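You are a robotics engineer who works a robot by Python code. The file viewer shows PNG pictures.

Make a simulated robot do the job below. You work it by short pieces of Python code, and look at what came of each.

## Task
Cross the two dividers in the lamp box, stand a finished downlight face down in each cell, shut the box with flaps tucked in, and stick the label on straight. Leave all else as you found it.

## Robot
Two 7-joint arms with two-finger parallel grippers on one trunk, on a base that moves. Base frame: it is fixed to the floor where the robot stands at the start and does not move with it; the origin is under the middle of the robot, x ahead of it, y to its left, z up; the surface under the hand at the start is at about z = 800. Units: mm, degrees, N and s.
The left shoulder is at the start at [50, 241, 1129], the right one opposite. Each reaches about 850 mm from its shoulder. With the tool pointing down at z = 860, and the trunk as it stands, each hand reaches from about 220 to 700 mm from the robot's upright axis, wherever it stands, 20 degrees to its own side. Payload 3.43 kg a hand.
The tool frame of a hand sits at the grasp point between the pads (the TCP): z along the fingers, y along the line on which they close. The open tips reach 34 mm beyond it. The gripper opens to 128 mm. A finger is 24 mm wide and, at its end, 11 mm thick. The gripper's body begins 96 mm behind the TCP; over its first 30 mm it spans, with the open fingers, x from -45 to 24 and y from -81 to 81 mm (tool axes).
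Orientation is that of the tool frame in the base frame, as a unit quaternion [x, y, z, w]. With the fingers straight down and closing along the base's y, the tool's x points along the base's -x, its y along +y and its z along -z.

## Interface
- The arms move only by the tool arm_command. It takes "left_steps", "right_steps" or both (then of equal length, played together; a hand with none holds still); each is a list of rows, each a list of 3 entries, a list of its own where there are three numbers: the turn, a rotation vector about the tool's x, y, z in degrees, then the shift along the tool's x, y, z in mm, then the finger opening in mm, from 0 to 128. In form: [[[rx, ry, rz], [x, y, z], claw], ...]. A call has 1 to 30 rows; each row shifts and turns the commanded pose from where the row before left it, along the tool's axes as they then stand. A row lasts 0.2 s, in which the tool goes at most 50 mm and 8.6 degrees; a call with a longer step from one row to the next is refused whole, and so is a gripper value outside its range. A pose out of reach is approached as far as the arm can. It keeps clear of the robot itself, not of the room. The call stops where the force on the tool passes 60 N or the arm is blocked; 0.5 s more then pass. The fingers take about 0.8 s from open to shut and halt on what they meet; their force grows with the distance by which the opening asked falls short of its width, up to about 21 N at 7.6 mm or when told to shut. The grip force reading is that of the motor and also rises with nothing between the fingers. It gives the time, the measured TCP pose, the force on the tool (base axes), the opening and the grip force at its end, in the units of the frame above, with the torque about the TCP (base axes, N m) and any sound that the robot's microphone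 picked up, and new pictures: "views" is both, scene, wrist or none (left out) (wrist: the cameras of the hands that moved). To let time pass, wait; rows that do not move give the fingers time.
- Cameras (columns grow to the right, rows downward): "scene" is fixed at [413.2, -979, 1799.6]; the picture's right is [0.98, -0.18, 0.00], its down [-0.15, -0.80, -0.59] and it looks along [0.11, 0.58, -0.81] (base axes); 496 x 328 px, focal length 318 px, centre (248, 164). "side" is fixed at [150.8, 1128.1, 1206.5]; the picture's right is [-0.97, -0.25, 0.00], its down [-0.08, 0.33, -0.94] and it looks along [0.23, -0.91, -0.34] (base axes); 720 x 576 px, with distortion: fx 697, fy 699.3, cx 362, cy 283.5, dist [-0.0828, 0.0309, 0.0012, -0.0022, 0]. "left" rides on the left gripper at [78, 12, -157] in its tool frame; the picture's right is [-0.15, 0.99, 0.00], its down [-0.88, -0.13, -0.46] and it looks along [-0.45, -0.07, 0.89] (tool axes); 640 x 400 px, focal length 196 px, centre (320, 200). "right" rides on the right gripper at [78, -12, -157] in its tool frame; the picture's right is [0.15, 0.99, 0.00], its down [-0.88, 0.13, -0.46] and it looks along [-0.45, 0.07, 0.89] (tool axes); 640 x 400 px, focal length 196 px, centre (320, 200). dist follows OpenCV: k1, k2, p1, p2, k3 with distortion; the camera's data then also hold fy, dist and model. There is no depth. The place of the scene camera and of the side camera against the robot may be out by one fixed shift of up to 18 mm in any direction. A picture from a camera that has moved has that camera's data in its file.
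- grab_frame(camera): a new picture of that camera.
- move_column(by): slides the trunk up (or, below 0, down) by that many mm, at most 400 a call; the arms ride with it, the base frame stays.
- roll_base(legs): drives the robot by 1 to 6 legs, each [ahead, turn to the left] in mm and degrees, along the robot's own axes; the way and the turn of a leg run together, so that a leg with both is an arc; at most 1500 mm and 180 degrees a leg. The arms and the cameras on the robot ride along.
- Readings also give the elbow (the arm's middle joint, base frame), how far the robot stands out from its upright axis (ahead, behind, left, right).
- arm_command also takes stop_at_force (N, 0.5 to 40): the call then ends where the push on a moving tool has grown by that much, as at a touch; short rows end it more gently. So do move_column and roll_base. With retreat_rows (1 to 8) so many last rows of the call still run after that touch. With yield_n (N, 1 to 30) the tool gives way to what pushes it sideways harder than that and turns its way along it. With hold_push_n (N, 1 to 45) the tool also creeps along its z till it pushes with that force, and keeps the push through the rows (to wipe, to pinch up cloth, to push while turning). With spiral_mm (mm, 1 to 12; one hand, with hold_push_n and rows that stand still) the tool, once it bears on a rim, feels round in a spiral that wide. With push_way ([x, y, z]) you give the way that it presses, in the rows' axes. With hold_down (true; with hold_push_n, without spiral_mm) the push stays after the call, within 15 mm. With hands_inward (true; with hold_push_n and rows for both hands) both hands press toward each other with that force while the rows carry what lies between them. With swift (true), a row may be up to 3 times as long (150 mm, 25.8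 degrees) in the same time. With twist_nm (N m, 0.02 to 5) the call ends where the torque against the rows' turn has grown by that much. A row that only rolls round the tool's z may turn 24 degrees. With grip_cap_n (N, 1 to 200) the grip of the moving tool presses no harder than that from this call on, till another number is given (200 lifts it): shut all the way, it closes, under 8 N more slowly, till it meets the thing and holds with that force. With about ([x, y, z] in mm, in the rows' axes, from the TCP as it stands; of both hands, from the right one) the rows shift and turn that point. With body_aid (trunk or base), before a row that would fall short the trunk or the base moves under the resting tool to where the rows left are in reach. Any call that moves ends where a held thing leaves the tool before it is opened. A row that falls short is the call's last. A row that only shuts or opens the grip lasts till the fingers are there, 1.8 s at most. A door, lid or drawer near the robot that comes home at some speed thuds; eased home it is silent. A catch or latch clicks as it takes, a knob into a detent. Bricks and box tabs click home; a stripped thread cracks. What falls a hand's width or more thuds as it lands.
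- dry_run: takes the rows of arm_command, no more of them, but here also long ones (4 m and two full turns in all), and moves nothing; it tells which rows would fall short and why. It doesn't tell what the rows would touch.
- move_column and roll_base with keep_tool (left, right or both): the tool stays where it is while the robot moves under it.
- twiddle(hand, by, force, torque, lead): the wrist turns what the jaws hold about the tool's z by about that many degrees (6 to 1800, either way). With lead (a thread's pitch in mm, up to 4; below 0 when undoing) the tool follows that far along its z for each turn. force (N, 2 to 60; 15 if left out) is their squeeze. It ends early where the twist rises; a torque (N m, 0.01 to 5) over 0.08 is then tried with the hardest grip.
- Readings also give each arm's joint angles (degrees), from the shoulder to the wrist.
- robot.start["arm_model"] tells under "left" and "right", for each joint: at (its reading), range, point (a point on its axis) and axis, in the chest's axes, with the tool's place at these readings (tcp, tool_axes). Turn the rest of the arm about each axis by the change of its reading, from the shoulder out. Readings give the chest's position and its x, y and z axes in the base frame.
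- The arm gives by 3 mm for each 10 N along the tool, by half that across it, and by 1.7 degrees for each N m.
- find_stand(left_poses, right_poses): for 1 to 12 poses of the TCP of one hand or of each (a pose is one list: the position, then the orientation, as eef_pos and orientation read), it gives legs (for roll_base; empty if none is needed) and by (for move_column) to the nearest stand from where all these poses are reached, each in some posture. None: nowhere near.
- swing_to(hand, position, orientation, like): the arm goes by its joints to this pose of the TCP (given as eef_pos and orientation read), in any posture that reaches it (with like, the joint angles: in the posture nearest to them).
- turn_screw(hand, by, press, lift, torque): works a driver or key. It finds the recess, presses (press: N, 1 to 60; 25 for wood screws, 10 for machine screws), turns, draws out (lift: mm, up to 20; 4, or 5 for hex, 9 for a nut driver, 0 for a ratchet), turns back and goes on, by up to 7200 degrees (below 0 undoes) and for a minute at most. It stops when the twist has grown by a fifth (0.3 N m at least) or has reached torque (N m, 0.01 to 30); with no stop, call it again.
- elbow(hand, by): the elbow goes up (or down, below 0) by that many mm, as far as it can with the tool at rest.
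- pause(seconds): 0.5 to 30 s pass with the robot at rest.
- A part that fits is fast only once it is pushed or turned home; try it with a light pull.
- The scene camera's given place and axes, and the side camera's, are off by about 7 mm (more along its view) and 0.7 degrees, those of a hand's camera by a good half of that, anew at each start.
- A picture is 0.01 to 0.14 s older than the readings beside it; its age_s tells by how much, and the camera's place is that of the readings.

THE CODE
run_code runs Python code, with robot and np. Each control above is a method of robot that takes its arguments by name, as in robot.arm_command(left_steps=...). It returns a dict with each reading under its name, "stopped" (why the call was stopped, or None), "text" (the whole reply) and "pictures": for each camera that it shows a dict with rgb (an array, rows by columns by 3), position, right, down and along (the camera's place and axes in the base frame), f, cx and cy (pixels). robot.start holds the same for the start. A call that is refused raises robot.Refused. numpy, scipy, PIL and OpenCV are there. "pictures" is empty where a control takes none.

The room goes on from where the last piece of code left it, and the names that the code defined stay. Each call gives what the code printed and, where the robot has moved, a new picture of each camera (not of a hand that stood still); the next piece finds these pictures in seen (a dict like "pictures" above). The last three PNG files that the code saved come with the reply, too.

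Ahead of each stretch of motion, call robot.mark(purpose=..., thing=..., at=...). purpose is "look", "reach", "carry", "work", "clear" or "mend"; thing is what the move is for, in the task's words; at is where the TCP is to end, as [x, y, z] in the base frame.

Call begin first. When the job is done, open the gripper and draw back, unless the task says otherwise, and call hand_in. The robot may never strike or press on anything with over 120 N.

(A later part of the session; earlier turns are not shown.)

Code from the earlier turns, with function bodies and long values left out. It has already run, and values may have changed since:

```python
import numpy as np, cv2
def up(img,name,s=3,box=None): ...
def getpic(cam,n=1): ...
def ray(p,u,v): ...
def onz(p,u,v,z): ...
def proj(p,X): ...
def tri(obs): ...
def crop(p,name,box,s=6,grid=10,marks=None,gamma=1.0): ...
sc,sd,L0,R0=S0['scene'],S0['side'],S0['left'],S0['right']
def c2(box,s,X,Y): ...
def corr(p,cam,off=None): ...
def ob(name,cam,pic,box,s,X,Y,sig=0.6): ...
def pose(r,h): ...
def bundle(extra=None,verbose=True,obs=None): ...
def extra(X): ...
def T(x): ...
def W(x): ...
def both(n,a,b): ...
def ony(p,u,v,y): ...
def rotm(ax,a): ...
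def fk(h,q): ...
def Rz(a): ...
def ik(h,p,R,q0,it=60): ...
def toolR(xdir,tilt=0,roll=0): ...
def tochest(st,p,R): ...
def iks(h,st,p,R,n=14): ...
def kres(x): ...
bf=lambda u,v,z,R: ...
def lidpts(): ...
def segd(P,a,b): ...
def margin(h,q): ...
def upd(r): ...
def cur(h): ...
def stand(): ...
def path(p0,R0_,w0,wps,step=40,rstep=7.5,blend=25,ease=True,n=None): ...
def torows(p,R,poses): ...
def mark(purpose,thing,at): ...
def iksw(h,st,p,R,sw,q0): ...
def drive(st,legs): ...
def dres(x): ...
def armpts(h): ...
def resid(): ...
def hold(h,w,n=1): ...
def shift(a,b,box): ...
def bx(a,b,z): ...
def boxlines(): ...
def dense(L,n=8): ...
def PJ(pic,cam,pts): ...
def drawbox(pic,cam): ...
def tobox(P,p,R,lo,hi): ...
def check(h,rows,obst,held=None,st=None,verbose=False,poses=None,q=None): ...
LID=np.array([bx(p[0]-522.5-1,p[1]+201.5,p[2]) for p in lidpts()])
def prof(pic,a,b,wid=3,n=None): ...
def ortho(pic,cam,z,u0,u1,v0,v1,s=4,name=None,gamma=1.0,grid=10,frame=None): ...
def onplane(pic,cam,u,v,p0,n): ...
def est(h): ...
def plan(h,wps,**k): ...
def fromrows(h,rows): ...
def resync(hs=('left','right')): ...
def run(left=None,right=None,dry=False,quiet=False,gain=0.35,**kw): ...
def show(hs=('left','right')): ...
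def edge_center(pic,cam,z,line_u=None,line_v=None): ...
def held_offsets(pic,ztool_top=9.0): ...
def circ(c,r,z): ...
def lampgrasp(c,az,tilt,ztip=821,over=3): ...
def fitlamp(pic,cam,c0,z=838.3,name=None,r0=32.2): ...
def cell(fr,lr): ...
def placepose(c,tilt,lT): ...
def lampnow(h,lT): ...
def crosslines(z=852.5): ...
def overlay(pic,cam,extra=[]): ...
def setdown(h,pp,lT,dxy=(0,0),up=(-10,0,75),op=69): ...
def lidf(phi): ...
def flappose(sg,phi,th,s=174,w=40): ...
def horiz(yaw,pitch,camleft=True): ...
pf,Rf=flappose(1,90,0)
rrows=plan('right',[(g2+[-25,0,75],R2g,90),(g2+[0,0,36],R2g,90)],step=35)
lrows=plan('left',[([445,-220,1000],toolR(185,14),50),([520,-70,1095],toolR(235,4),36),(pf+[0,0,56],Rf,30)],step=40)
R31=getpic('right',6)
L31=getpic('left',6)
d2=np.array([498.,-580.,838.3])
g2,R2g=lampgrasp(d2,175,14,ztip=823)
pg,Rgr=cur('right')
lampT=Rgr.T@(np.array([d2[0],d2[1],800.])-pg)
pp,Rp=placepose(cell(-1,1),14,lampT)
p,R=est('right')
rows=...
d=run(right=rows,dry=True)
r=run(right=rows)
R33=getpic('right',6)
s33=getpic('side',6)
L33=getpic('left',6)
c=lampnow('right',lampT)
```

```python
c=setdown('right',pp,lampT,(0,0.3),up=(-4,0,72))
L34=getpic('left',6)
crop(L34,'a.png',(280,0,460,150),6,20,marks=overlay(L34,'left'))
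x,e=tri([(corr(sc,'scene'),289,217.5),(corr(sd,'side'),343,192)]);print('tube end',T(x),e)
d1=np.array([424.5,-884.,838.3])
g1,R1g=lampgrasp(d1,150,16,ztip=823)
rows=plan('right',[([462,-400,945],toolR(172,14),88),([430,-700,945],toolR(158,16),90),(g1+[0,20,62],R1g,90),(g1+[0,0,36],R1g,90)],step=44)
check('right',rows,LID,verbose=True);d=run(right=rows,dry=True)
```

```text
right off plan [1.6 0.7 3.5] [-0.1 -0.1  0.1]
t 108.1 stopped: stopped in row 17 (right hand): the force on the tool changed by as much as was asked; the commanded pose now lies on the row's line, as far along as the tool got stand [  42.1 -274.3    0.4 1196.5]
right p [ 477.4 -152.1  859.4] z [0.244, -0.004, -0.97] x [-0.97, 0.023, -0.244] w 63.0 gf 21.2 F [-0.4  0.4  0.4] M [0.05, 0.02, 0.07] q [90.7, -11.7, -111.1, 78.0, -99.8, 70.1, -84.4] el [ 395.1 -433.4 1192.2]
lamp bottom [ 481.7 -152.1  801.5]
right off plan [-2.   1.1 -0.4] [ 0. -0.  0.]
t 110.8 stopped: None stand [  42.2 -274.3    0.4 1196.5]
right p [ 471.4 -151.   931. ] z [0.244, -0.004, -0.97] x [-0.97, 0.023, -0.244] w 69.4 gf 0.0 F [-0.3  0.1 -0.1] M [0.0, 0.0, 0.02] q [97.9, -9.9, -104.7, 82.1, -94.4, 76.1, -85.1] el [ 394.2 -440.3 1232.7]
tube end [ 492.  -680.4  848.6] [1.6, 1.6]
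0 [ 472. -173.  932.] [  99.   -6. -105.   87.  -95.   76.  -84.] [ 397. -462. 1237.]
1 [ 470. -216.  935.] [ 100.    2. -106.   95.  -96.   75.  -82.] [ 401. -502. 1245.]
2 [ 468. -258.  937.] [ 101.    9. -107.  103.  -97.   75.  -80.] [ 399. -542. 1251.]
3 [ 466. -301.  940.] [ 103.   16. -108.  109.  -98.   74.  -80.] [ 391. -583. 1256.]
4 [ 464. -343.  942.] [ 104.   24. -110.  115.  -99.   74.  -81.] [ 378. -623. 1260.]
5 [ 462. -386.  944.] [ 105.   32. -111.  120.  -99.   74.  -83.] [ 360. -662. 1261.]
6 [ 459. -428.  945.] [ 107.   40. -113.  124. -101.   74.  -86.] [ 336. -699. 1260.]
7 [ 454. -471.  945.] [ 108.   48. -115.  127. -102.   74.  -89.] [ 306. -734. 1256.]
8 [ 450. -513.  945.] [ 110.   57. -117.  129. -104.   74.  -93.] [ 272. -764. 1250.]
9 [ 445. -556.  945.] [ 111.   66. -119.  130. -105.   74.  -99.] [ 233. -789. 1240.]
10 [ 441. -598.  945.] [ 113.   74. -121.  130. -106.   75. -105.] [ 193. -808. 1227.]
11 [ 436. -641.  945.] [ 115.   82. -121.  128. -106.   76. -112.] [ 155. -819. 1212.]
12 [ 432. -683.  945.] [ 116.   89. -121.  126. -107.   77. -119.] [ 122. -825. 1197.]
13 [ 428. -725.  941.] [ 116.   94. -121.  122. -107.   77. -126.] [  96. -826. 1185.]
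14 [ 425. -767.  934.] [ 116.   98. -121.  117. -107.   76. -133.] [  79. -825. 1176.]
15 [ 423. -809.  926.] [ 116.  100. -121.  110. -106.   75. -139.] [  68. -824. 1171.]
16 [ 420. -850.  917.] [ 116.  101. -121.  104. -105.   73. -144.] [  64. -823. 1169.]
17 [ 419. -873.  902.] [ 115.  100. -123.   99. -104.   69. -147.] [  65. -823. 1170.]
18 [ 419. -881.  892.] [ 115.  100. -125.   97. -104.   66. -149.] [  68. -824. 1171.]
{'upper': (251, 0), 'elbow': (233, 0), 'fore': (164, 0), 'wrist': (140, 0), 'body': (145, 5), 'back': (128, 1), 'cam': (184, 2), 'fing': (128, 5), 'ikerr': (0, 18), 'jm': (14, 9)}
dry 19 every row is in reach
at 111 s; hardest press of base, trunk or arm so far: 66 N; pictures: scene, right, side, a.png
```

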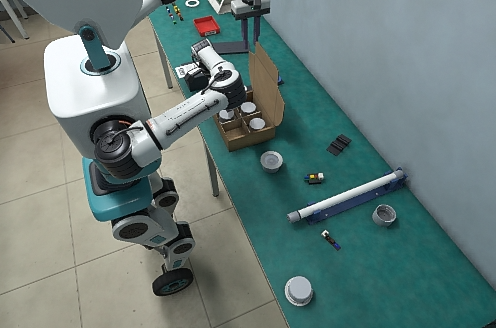

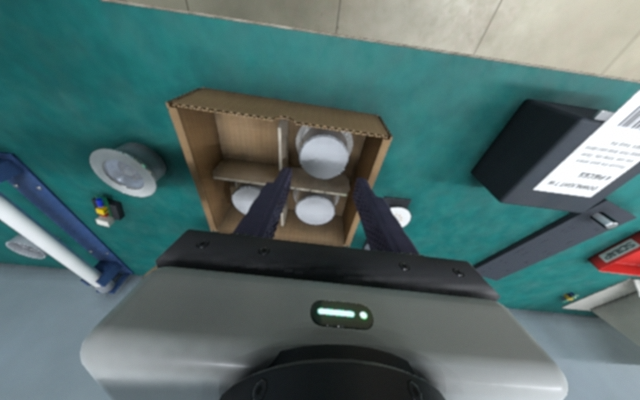

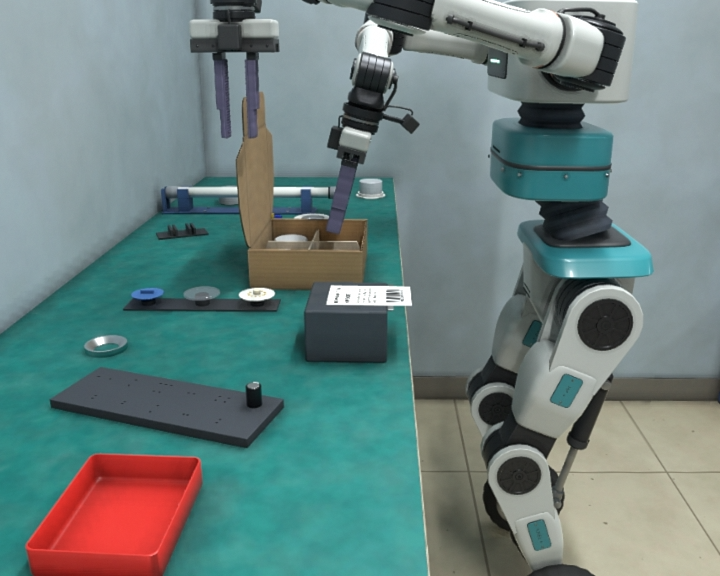

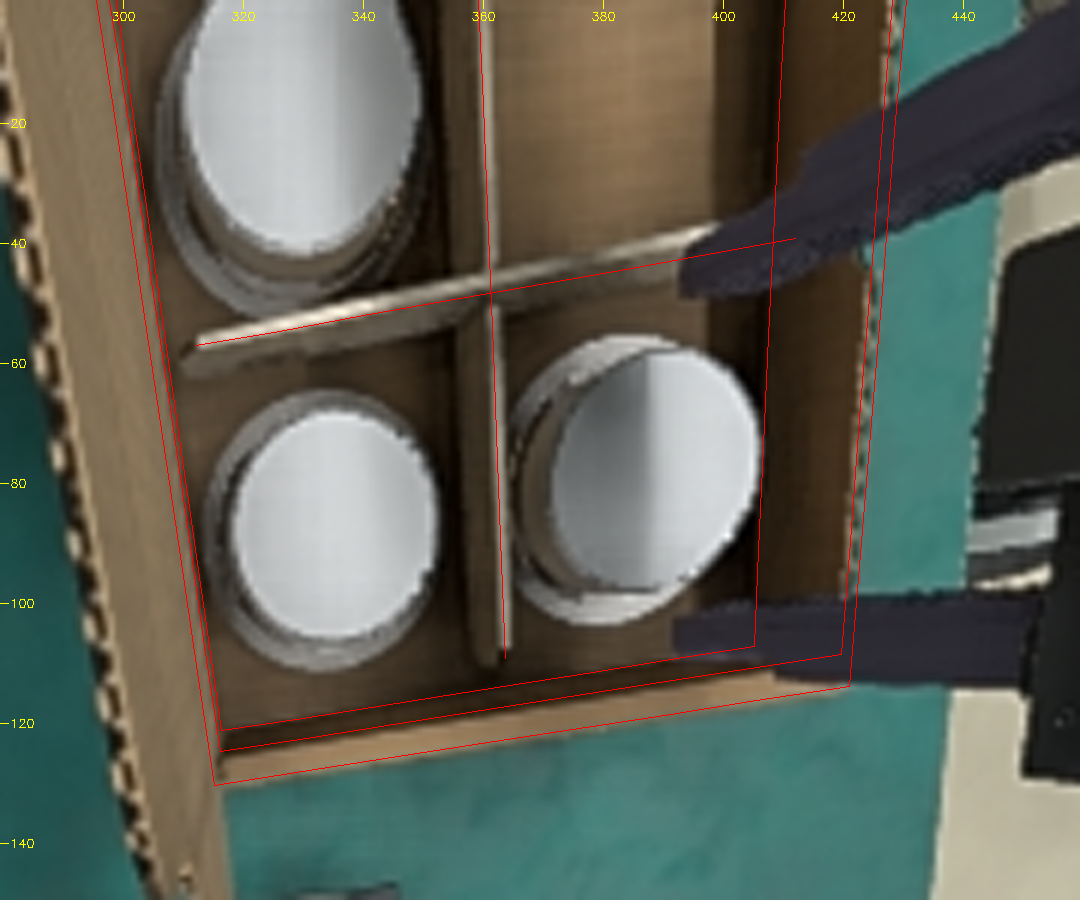

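```python
R34=getpic('right',6)
ortho(R34,'right',852.5,410,640,-330,-70,5,'b.png',0.7)
mark('reach','downlight',g1)
r=run(right=rows)
R35=getpic('right',6)
d1b=fitlamp(R35,'right',d1,z=839,name='a.png')
L35=getpic('left',6)
ortho(L35,'left',852.5,410,640,-330,-70,5,'c.png',0.7)
```

```text
right off plan [-2.2 -1.8 -1. ] [ 0.2  0.3 -0.1]
t 115.1 stopped: None stand [  42.9 -274.9    0.4 1192. ]
right p [ 416.8 -882.6  890.7] z [0.233, -0.138, -0.963] x [-0.834, 0.48, -0.271] w 90.4 gf 0.1 F [ 0.2 -0.5  0.2] M [0.0, 0.02, -0.03] q [108.0, 99.4, -118.4, 96.8, -102.6, 66.2, -148.7] el [  66.8 -819.6 1175.7]
lamp [ 427.2 -886.7] r 32.6 med res 0.30
at 115 s; hardest press of base, trunk or arm so far: 66 N; pictures: scene, right, side, b.png, a.png, c.png
```

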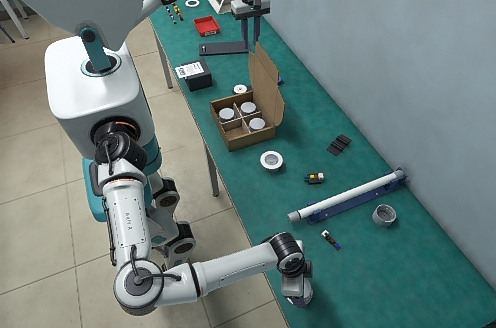

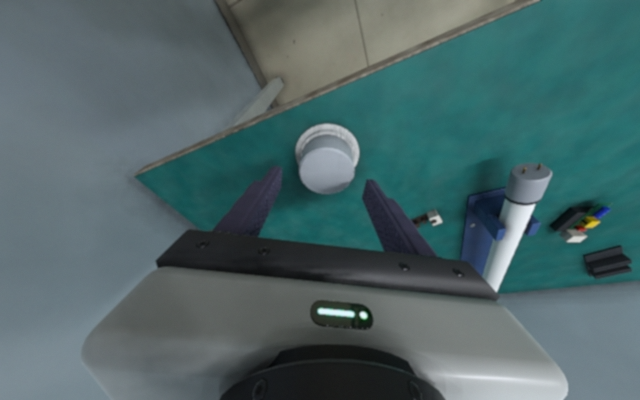

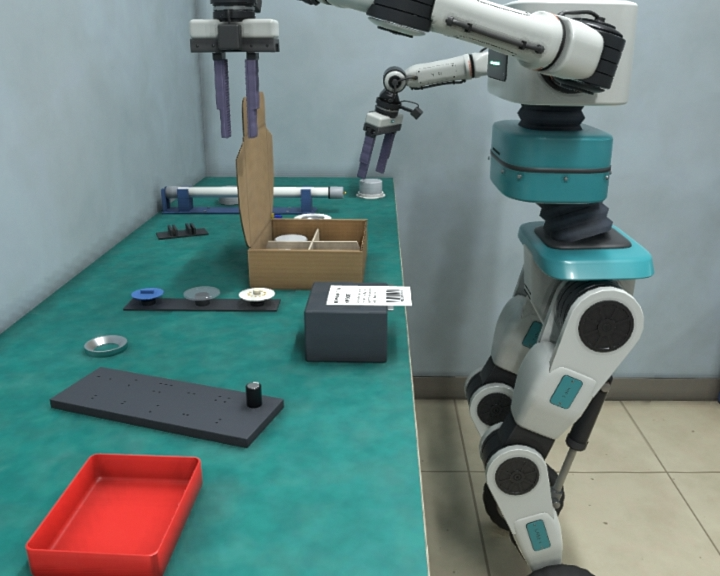

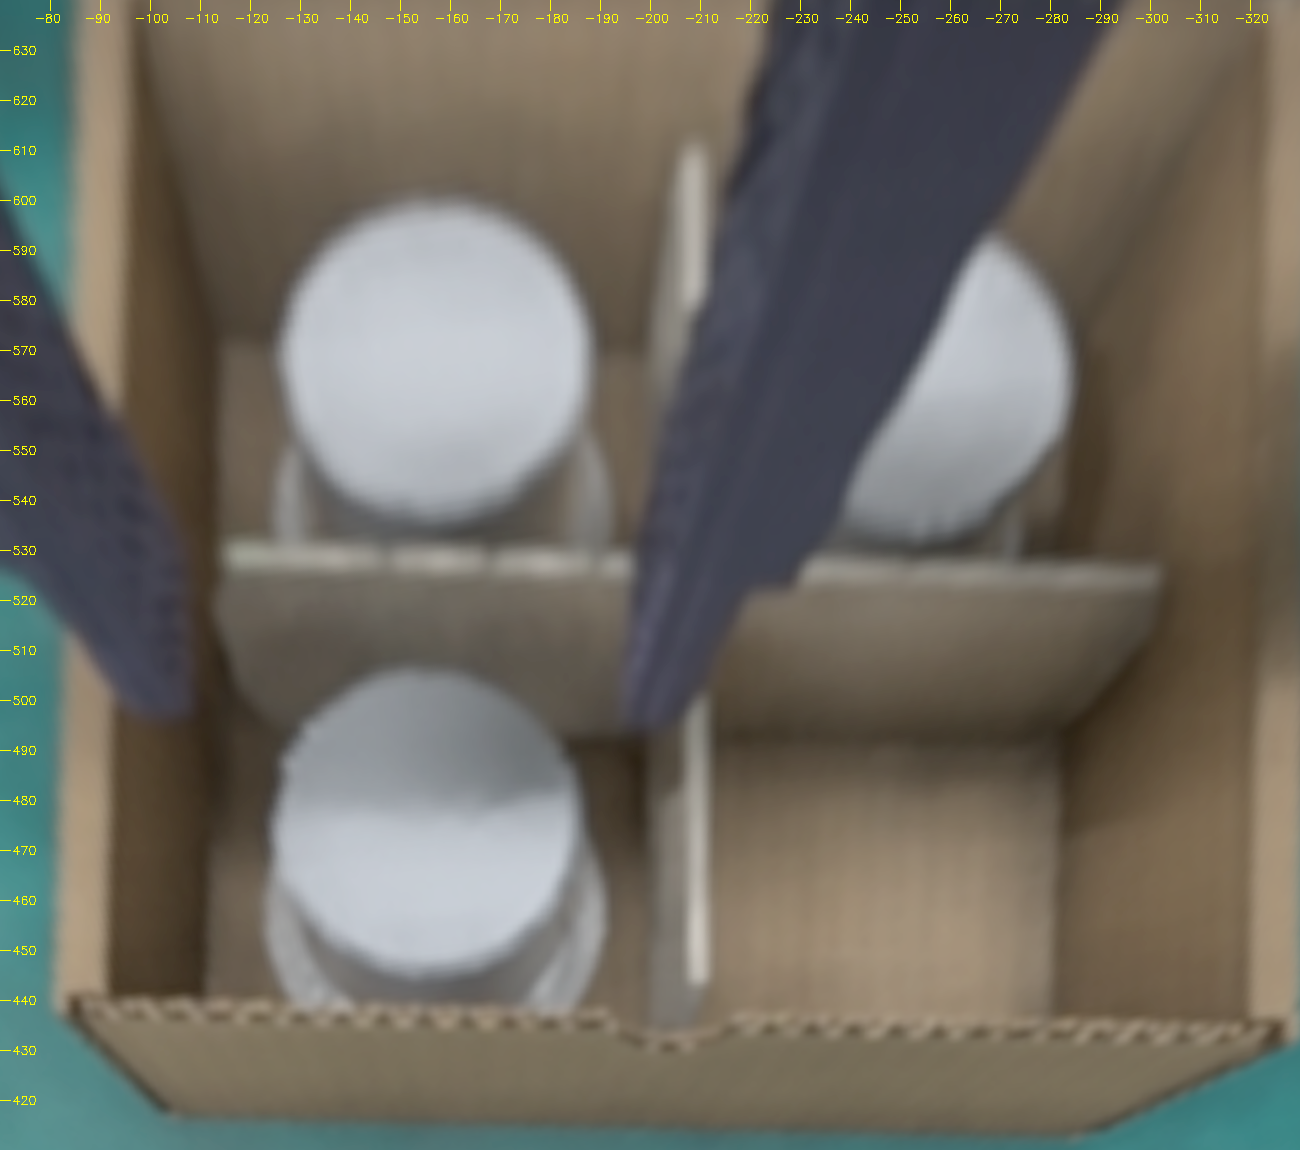

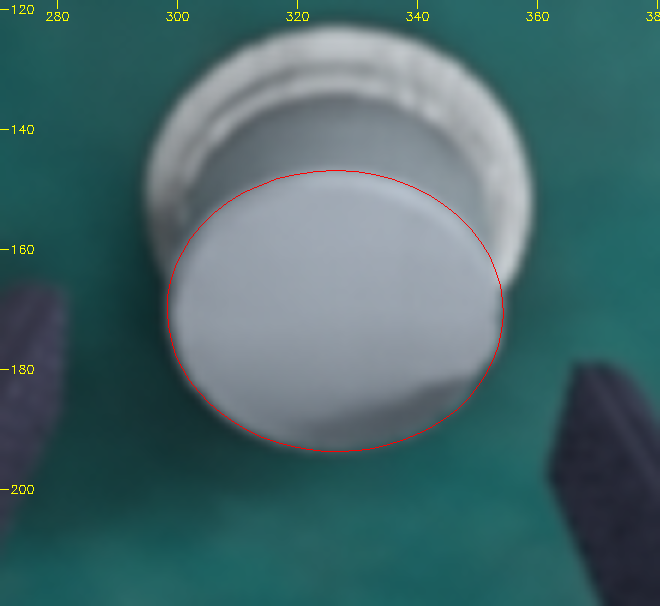

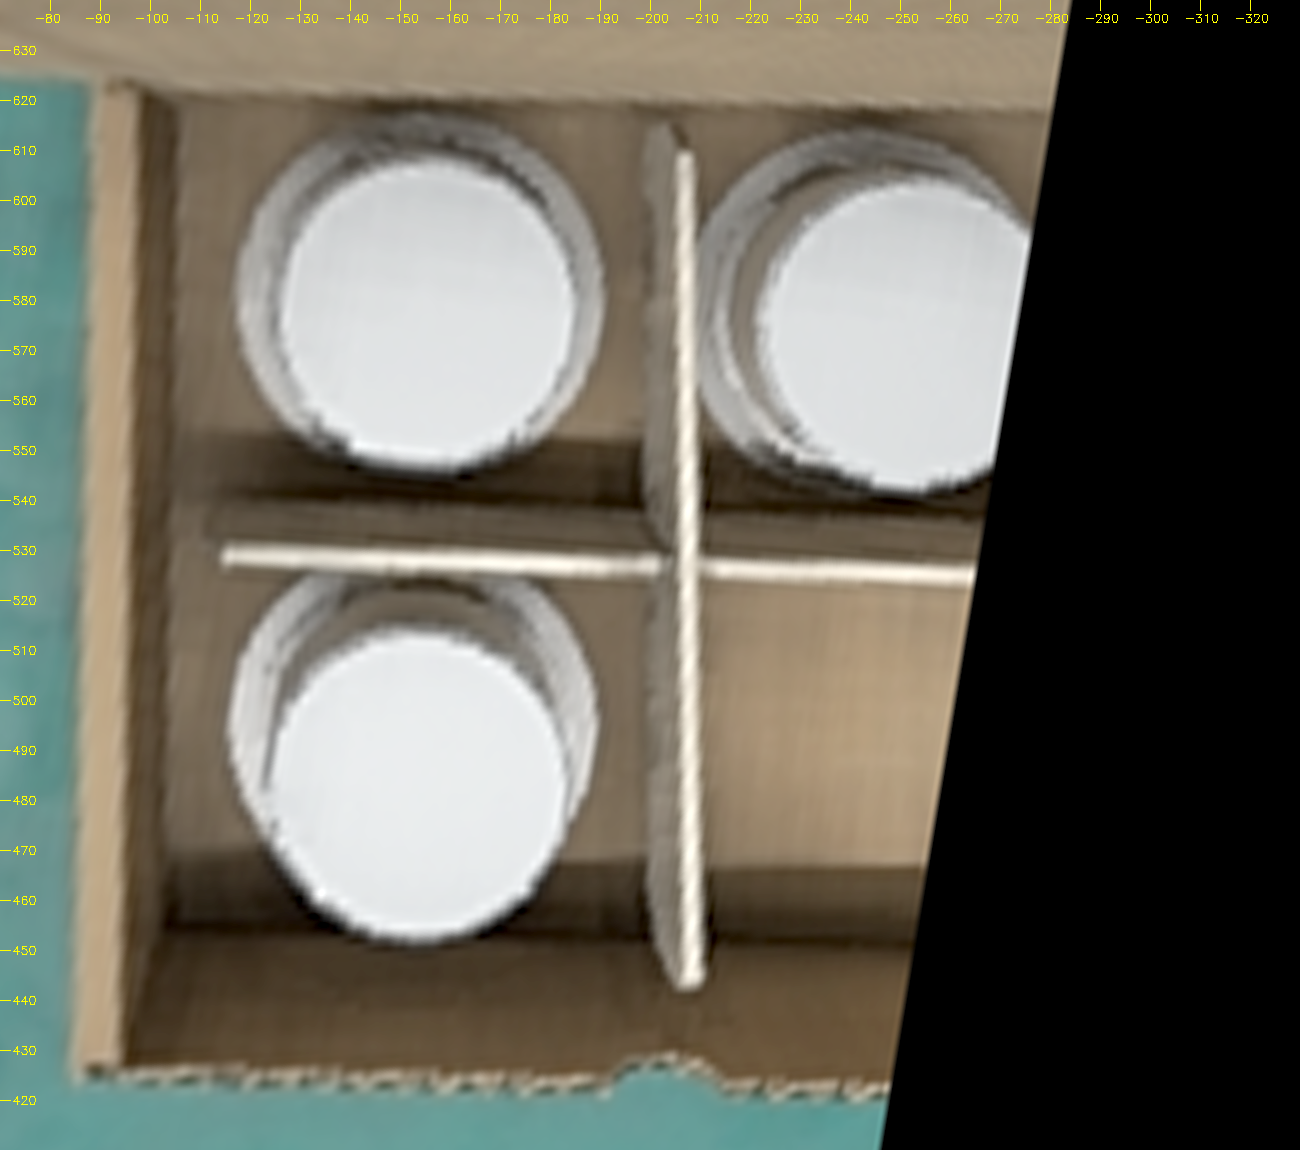

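```python
d1=np.array([425.8,-885.8,838.3])
g1,R1g=lampgrasp(d1,150,16,ztip=823)
mark('reach','downlight',g1)
r=run(right=plan('right',[(g1,R1g,80)],step=16)+hold('right',0,1))
pg,Rgr=cur('right')
lampT=Rgr.T@(np.array([d1[0],d1[1],800.])-pg);print(lampT);lampT[1]=0
assert 58<r['right_width']<67
cFR=cell(-1,-1)+[0,-2.5,0]
pp,Rp=placepose(cFR,16,lampT);print(pp,cFR)
p,R=est('right')
rows=plan('right',[(p+[0,0,35],R,0),([420,-760,948],toolR(156,16),0),([425,-620,952],toolR(164,16),0),([468,-320,948],Rp,0),(pp+[0,0,76],Rp,0)],step=42,blend=22)
check('right',rows,LID);d=run(right=rows,dry=True)
assert 'every row' in d['text']
mark('carry','downlight',pp)
r=run(right=rows)
R36=getpic('right',6);s36=getpic('side',6);L36=getpic('left',6)
c=lampnow('right',lampT);print(c,cFR)
crop(R36,'a.png',(220,40,520,250),4.6,20,marks=overlay(R36,'right',[circ(c,41.5,c[2]+1)]),gamma=0.7)
crop(s36,'b.png',(235,180,380,295),8,20,marks=overlay(s36,'side',[circ(c,41.5,c[2]+1)]))
```

```text
right off plan [ 0.  -0.2  2.3] [ 0.2  0.  -0. ]
t 117.1 stopped: None stand [  42.9 -274.8    0.4 1192. ]
right p [ 420.3 -882.8  858. ] z [0.237, -0.14, -0.961] x [-0.833, 0.48, -0.275] w 63.4 gf 20.9 F [ 0.3  0.3 -0.4] M [0.03, -0.01, 0.0] q [104.3, 96.9, -122.1, 94.7, -102.5, 58.7, -147.1] el [  79.5 -825.9 1177.7]
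[ 9.9  0.3 57.5]
[ 471.4 -256.3  861. ] [ 477.7 -256.4  803. ]
{'upper': (296, 17), 'elbow': (278, 17), 'fore': (170, 17), 'wrist': (144, 17), 'body': (151, 17), 'back': (129, 17), 'cam': (187, 17), 'fing': (127, 17), 'ikerr': (0, 17), 'jm': (10, 8)}
dry 18 every row is in reach
right off plan [ 1.3  0.1 -1.6] [ 0.3 -0.2  0. ]
t 121.1 stopped: None stand [  43.5 -274.4    0.4 1197.9]
right p [ 472.7 -256.2  935.4] z [0.278, -0.011, -0.961] x [-0.96, 0.021, -0.278] w 63.4 gf 21.1 F [ 0.1 -0.  -0.8] M [0.0, -0.01, -0.01] q [97.6, 9.4, -103.9, 103.5, -101.9, 78.0, -81.8] el [ 402.4 -544.1 1234.5]
[ 479.2 -256.6  877.4] [ 477.7 -256.4  803. ]
at 121 s; hardest press of base, trunk or arm so far: 66 N; pictures: scene, right, side, a.png, b.png
```

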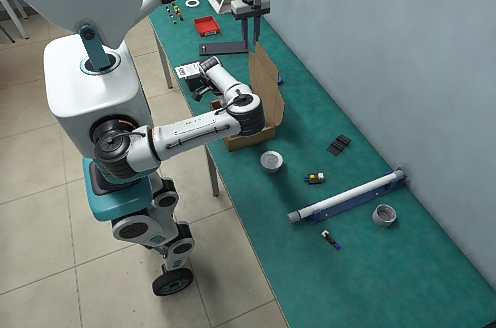

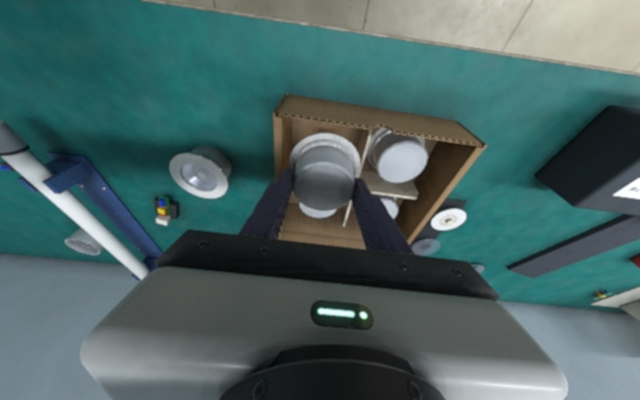

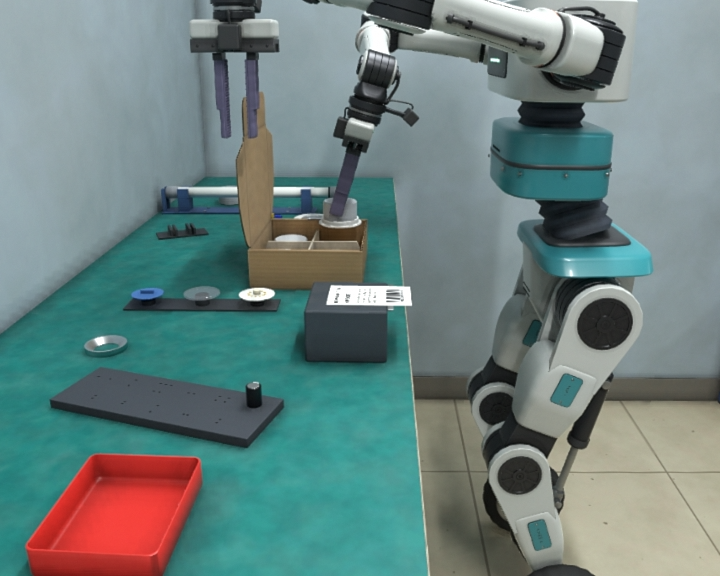

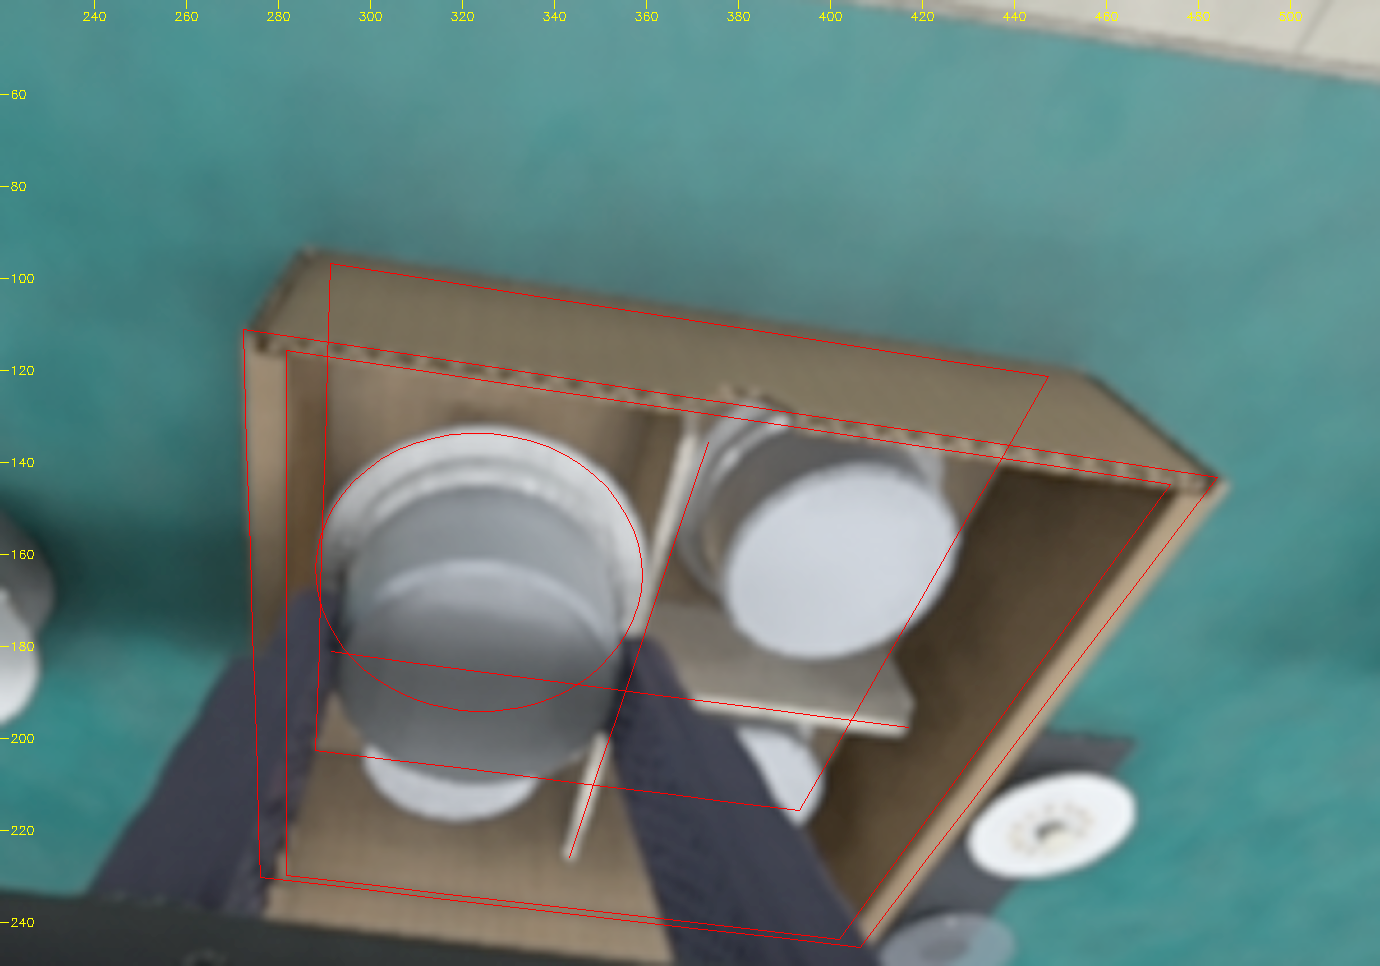

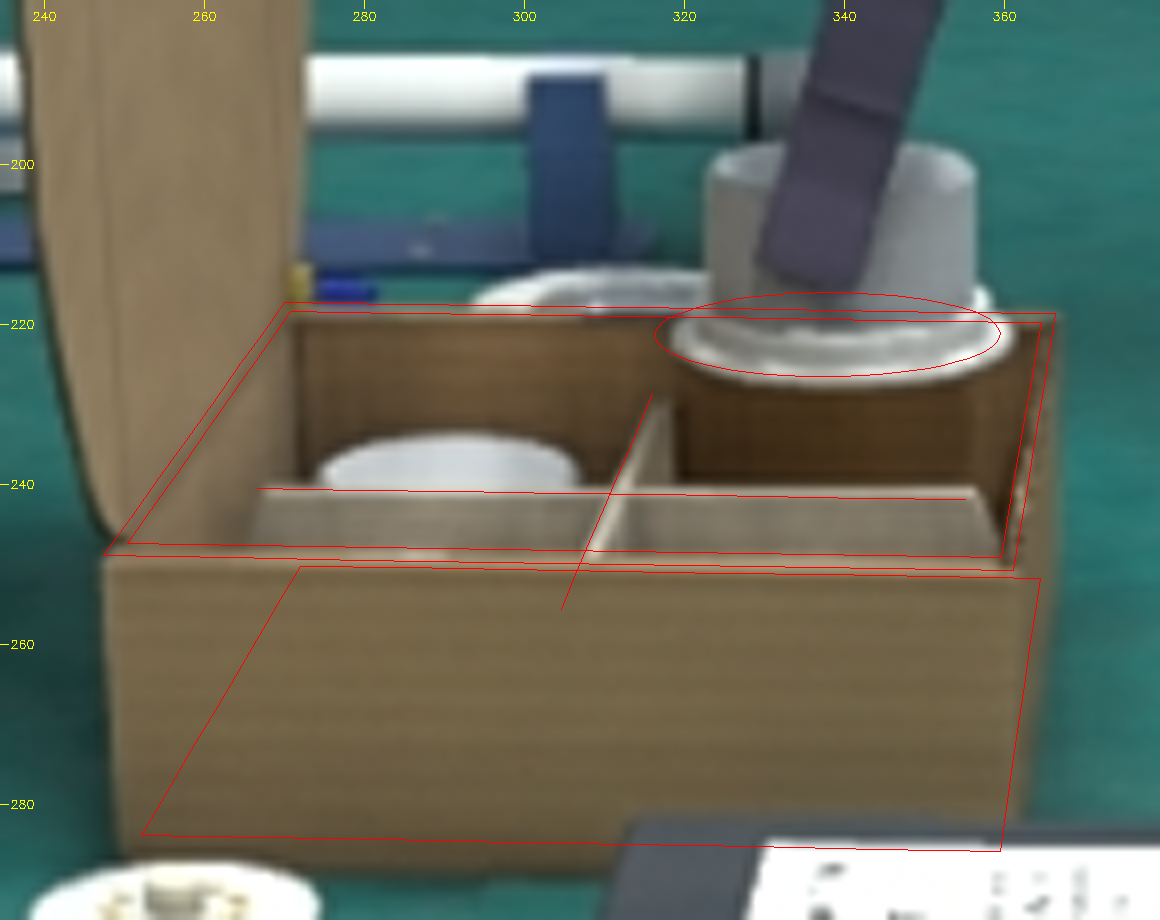

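```python
p,R=est('right');t=p+[0,0.2,0]
r=run(right=plan('right',[(t+[0,0,-5],R,0),([t[0],t[1],pp[2]-6],R,0)],step=5,blend=2,ease=False),stop_at_force=4)
c=lampnow('right',lampT);print(c)
L37=getpic('left',6);R37=getpic('right',6)
ortho(L37,'left',852.5,410,640,-290,-70,5,'a.png',0.7)
crop(R37,'b.png',(200,40,560,250),4,20,marks=overlay(R37,'right'),gamma=0.7)
```

```text
right off plan [-0.6 -0.6  6.6] [0.2 0.  0. ]
t 125.2 stopped: stopped in row 17 (right hand): the force on the tool changed by as much as was asked; the commanded pose now lies on the row's line, as far along as the tool got stand [  43.3 -274.5    0.4 1197.9]
right p [ 471.3 -256.7  861.6] z [0.276, -0.01, -0.961] x [-0.961, 0.021, -0.276] w 63.4 gf 20.8 F [ 0.2  0.3 -0.1] M [-0.05, -0.02, -0.02] q [90.1, 7.5, -110.3, 100.3, -110.5, 72.5, -79.3] el [ 408.3 -534.9 1189.3]
[ 477.6 -257.1  803.6]
at 125 s; hardest press of base, trunk or arm so far: 66 N; pictures: scene, right, side, a.png, b.png
```

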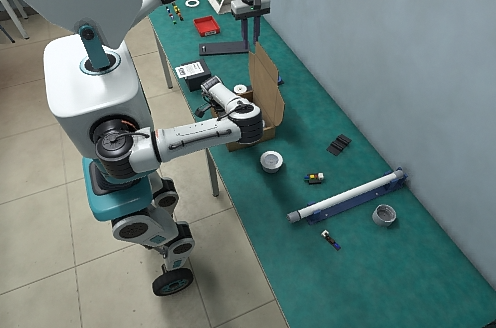

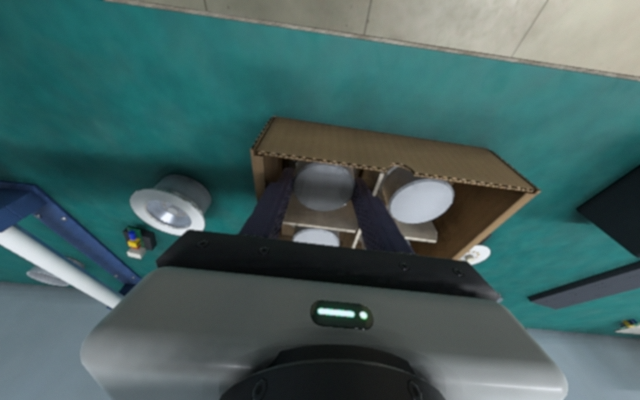

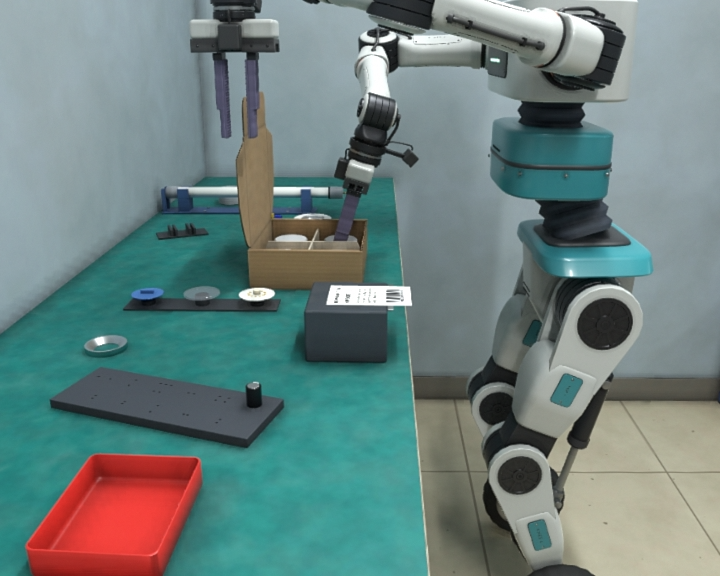

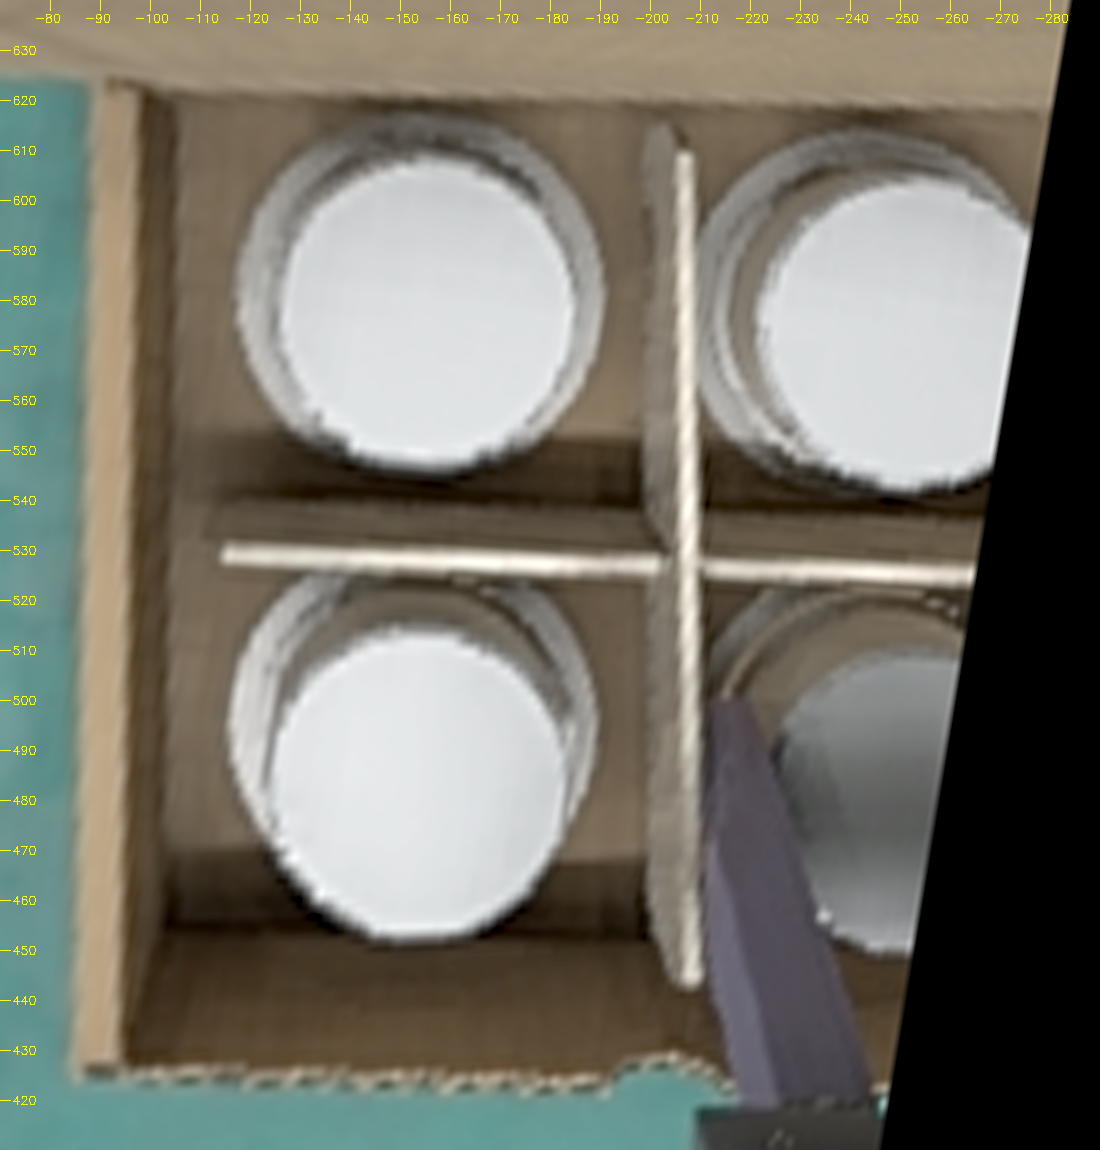

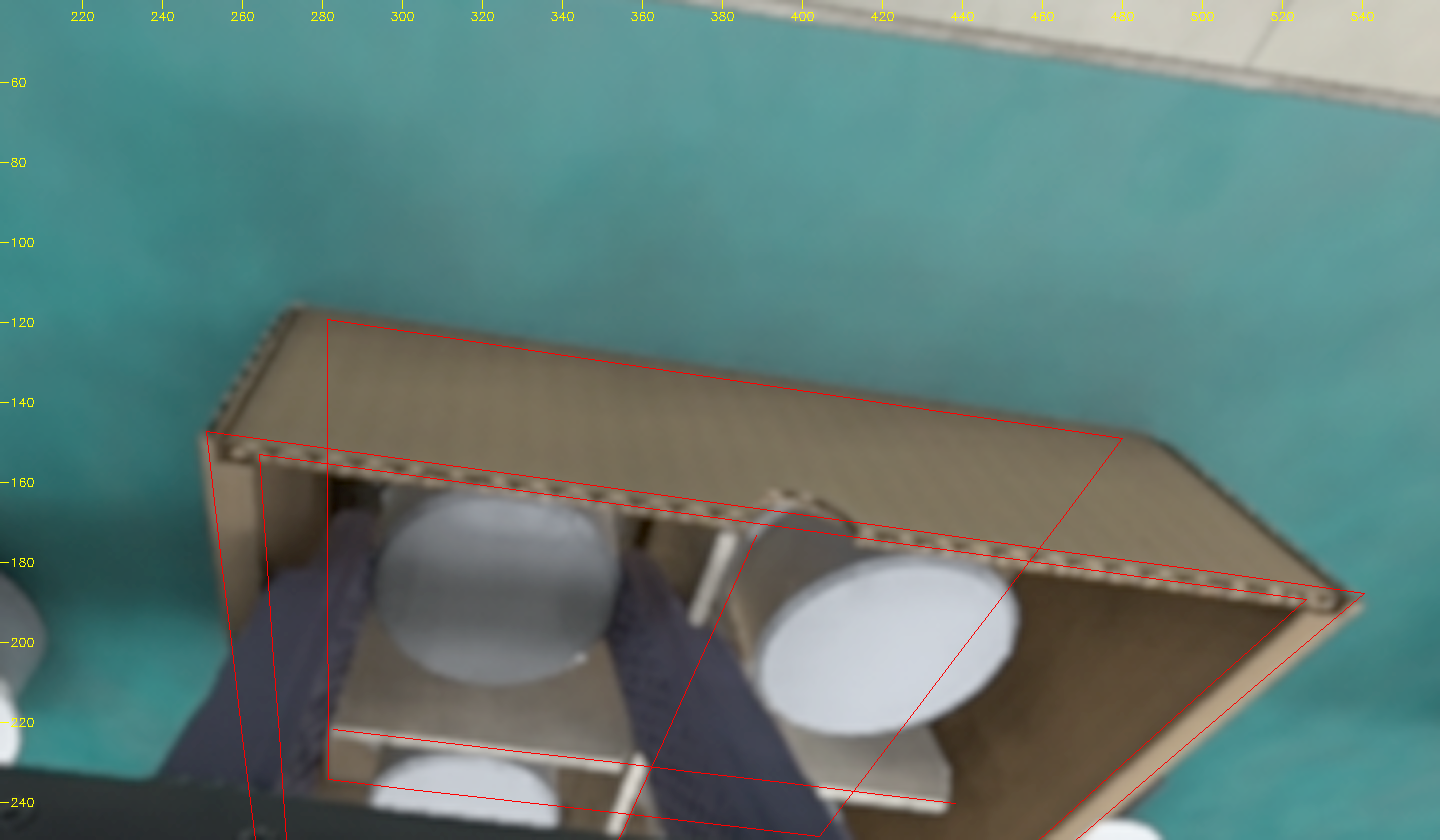

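```python
p,R=est('right')
mark('clear','downlight',p+[0,4,72])
r=run(right=hold('right',69,1))
L38=getpic('left',6)
def crosspos(pic):
    im=ortho(pic,'left',852.5,410,640,-290,-70,5).astype(float).sum(2)
    out=[]
    for u in(600,560,510,455):
        i=int((640-u)*5);row=im[i-8:i+8].mean(0);j0,j1=int((-70+195)*5),int((-70+214)*5);w=np.clip(row[j0:j1]-(row[j0:j1].max()-60),0,None)
        out.append(round(-70-(j0+(w*np.arange(len(w))).sum()/w.sum())/5,1))
    seg=im[int((640-532)*5):int((640-526)*5)].max(0);j=np.argmax(seg[150:300]>(seg[250:300].mean()-130))+150
    print('short divider v at u=600,560,510,455:',out,' long divider left end',-70-j/5)
for q in(L31,L37,L38): crosspos(q)
```

```text
right off plan [ 0.1 -0.1  0. ] [ 0.  -0.1 -0. ]
t 125.9 stopped: None stand [  43.4 -274.5    0.4 1197.9]
right p [ 471.4 -256.8  861.6] z [0.278, -0.011, -0.961] x [-0.96, 0.021, -0.278] w 69.4 gf 0.0 F [-0.5  0.4  0.3] M [0.0, 0.01, 0.01] q [90.1, 7.5, -110.3, 100.3, -110.6, 72.5, -79.3] el [ 408.3 -534.9 1189.3]
short divider v at u=600,560,510,455: [np.float64(-206.7), np.float64(-205.5), np.float64(-204.0), np.float64(-202.1)]  long divider left end -112.2
short divider v at u=600,560,510,455: [np.float64(-206.9), np.float64(-207.1), np.float64(-208.0), np.float64(-208.1)]  long divider left end -115.0
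short divider v at u=600,560,510,455: [np.float64(-210.2), np.float64(-207.7), np.float64(-204.5), np.float64(-201.4)]  long divider left end -113.8
at 126 s; hardest press of base, trunk or arm so far: 66 N; pictures: scene, right, side
```

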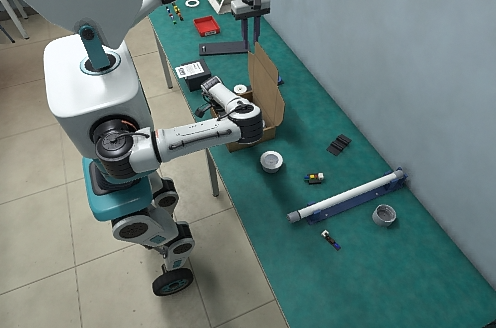

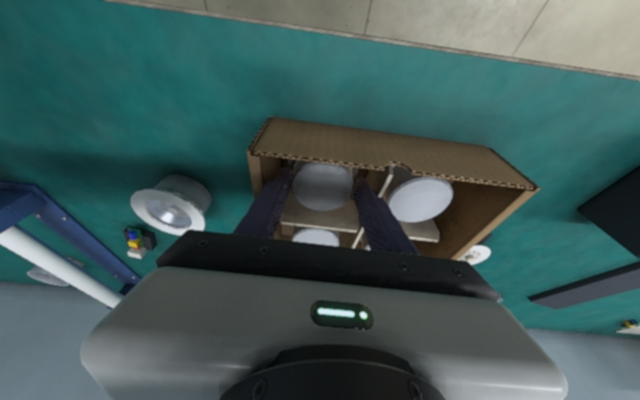

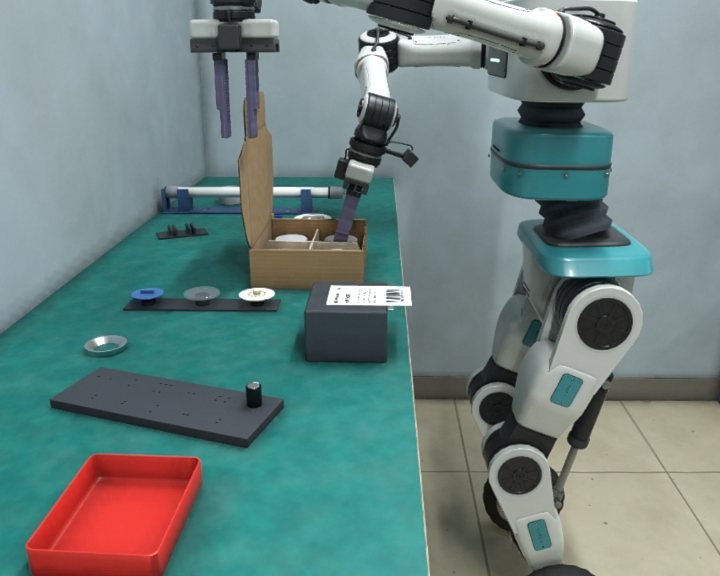

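```python
p,R=est('right')
r=run(right=[[a,b,69] for a,b,_ in plan('right',[(p+[0,0.5,30],R,69),(p+[-4,0,80],R,69)],step=24,blend=8)])
L39=getpic('left',6);R39=getpic('right',6);s39=getpic('side',6)
crosspos(L39)
ortho(L39,'left',869.3,410,640,-290,-70,5,'a.png',0.7)
ortho(R39,'right',869.3,410,640,-330,-70,5,'b.png',0.7)
ortho(R39,'right',852.5,410,640,-330,-70,5,'c.png',0.7)
```

```text
right off plan [ 0.9  1.7 -1.1] [-0.  0.  0.]
t 127.3 stopped: None stand [  43.4 -274.5    0.4 1197.9]
right p [ 468.2 -255.1  940.5] z [0.276, -0.01, -0.961] x [-0.961, 0.021, -0.276] w 69.4 gf 0.1 F [0.7 0.  0.1] M [-0.02, 0.01, 0.0] q [97.9, 9.6, -103.2, 104.4, -101.7, 78.7, -81.4] el [ 400.8 -547.2 1233.6]
short divider v at u=600,560,510,455: [np.float64(-210.4), np.float64(-207.9), np.float64(-204.6), np.float64(-201.6)]  long divider left end -114.0
at 127 s; hardest press of base, trunk or arm so far: 66 N; pictures: scene, right, side, a.png, b.png, c.png
```

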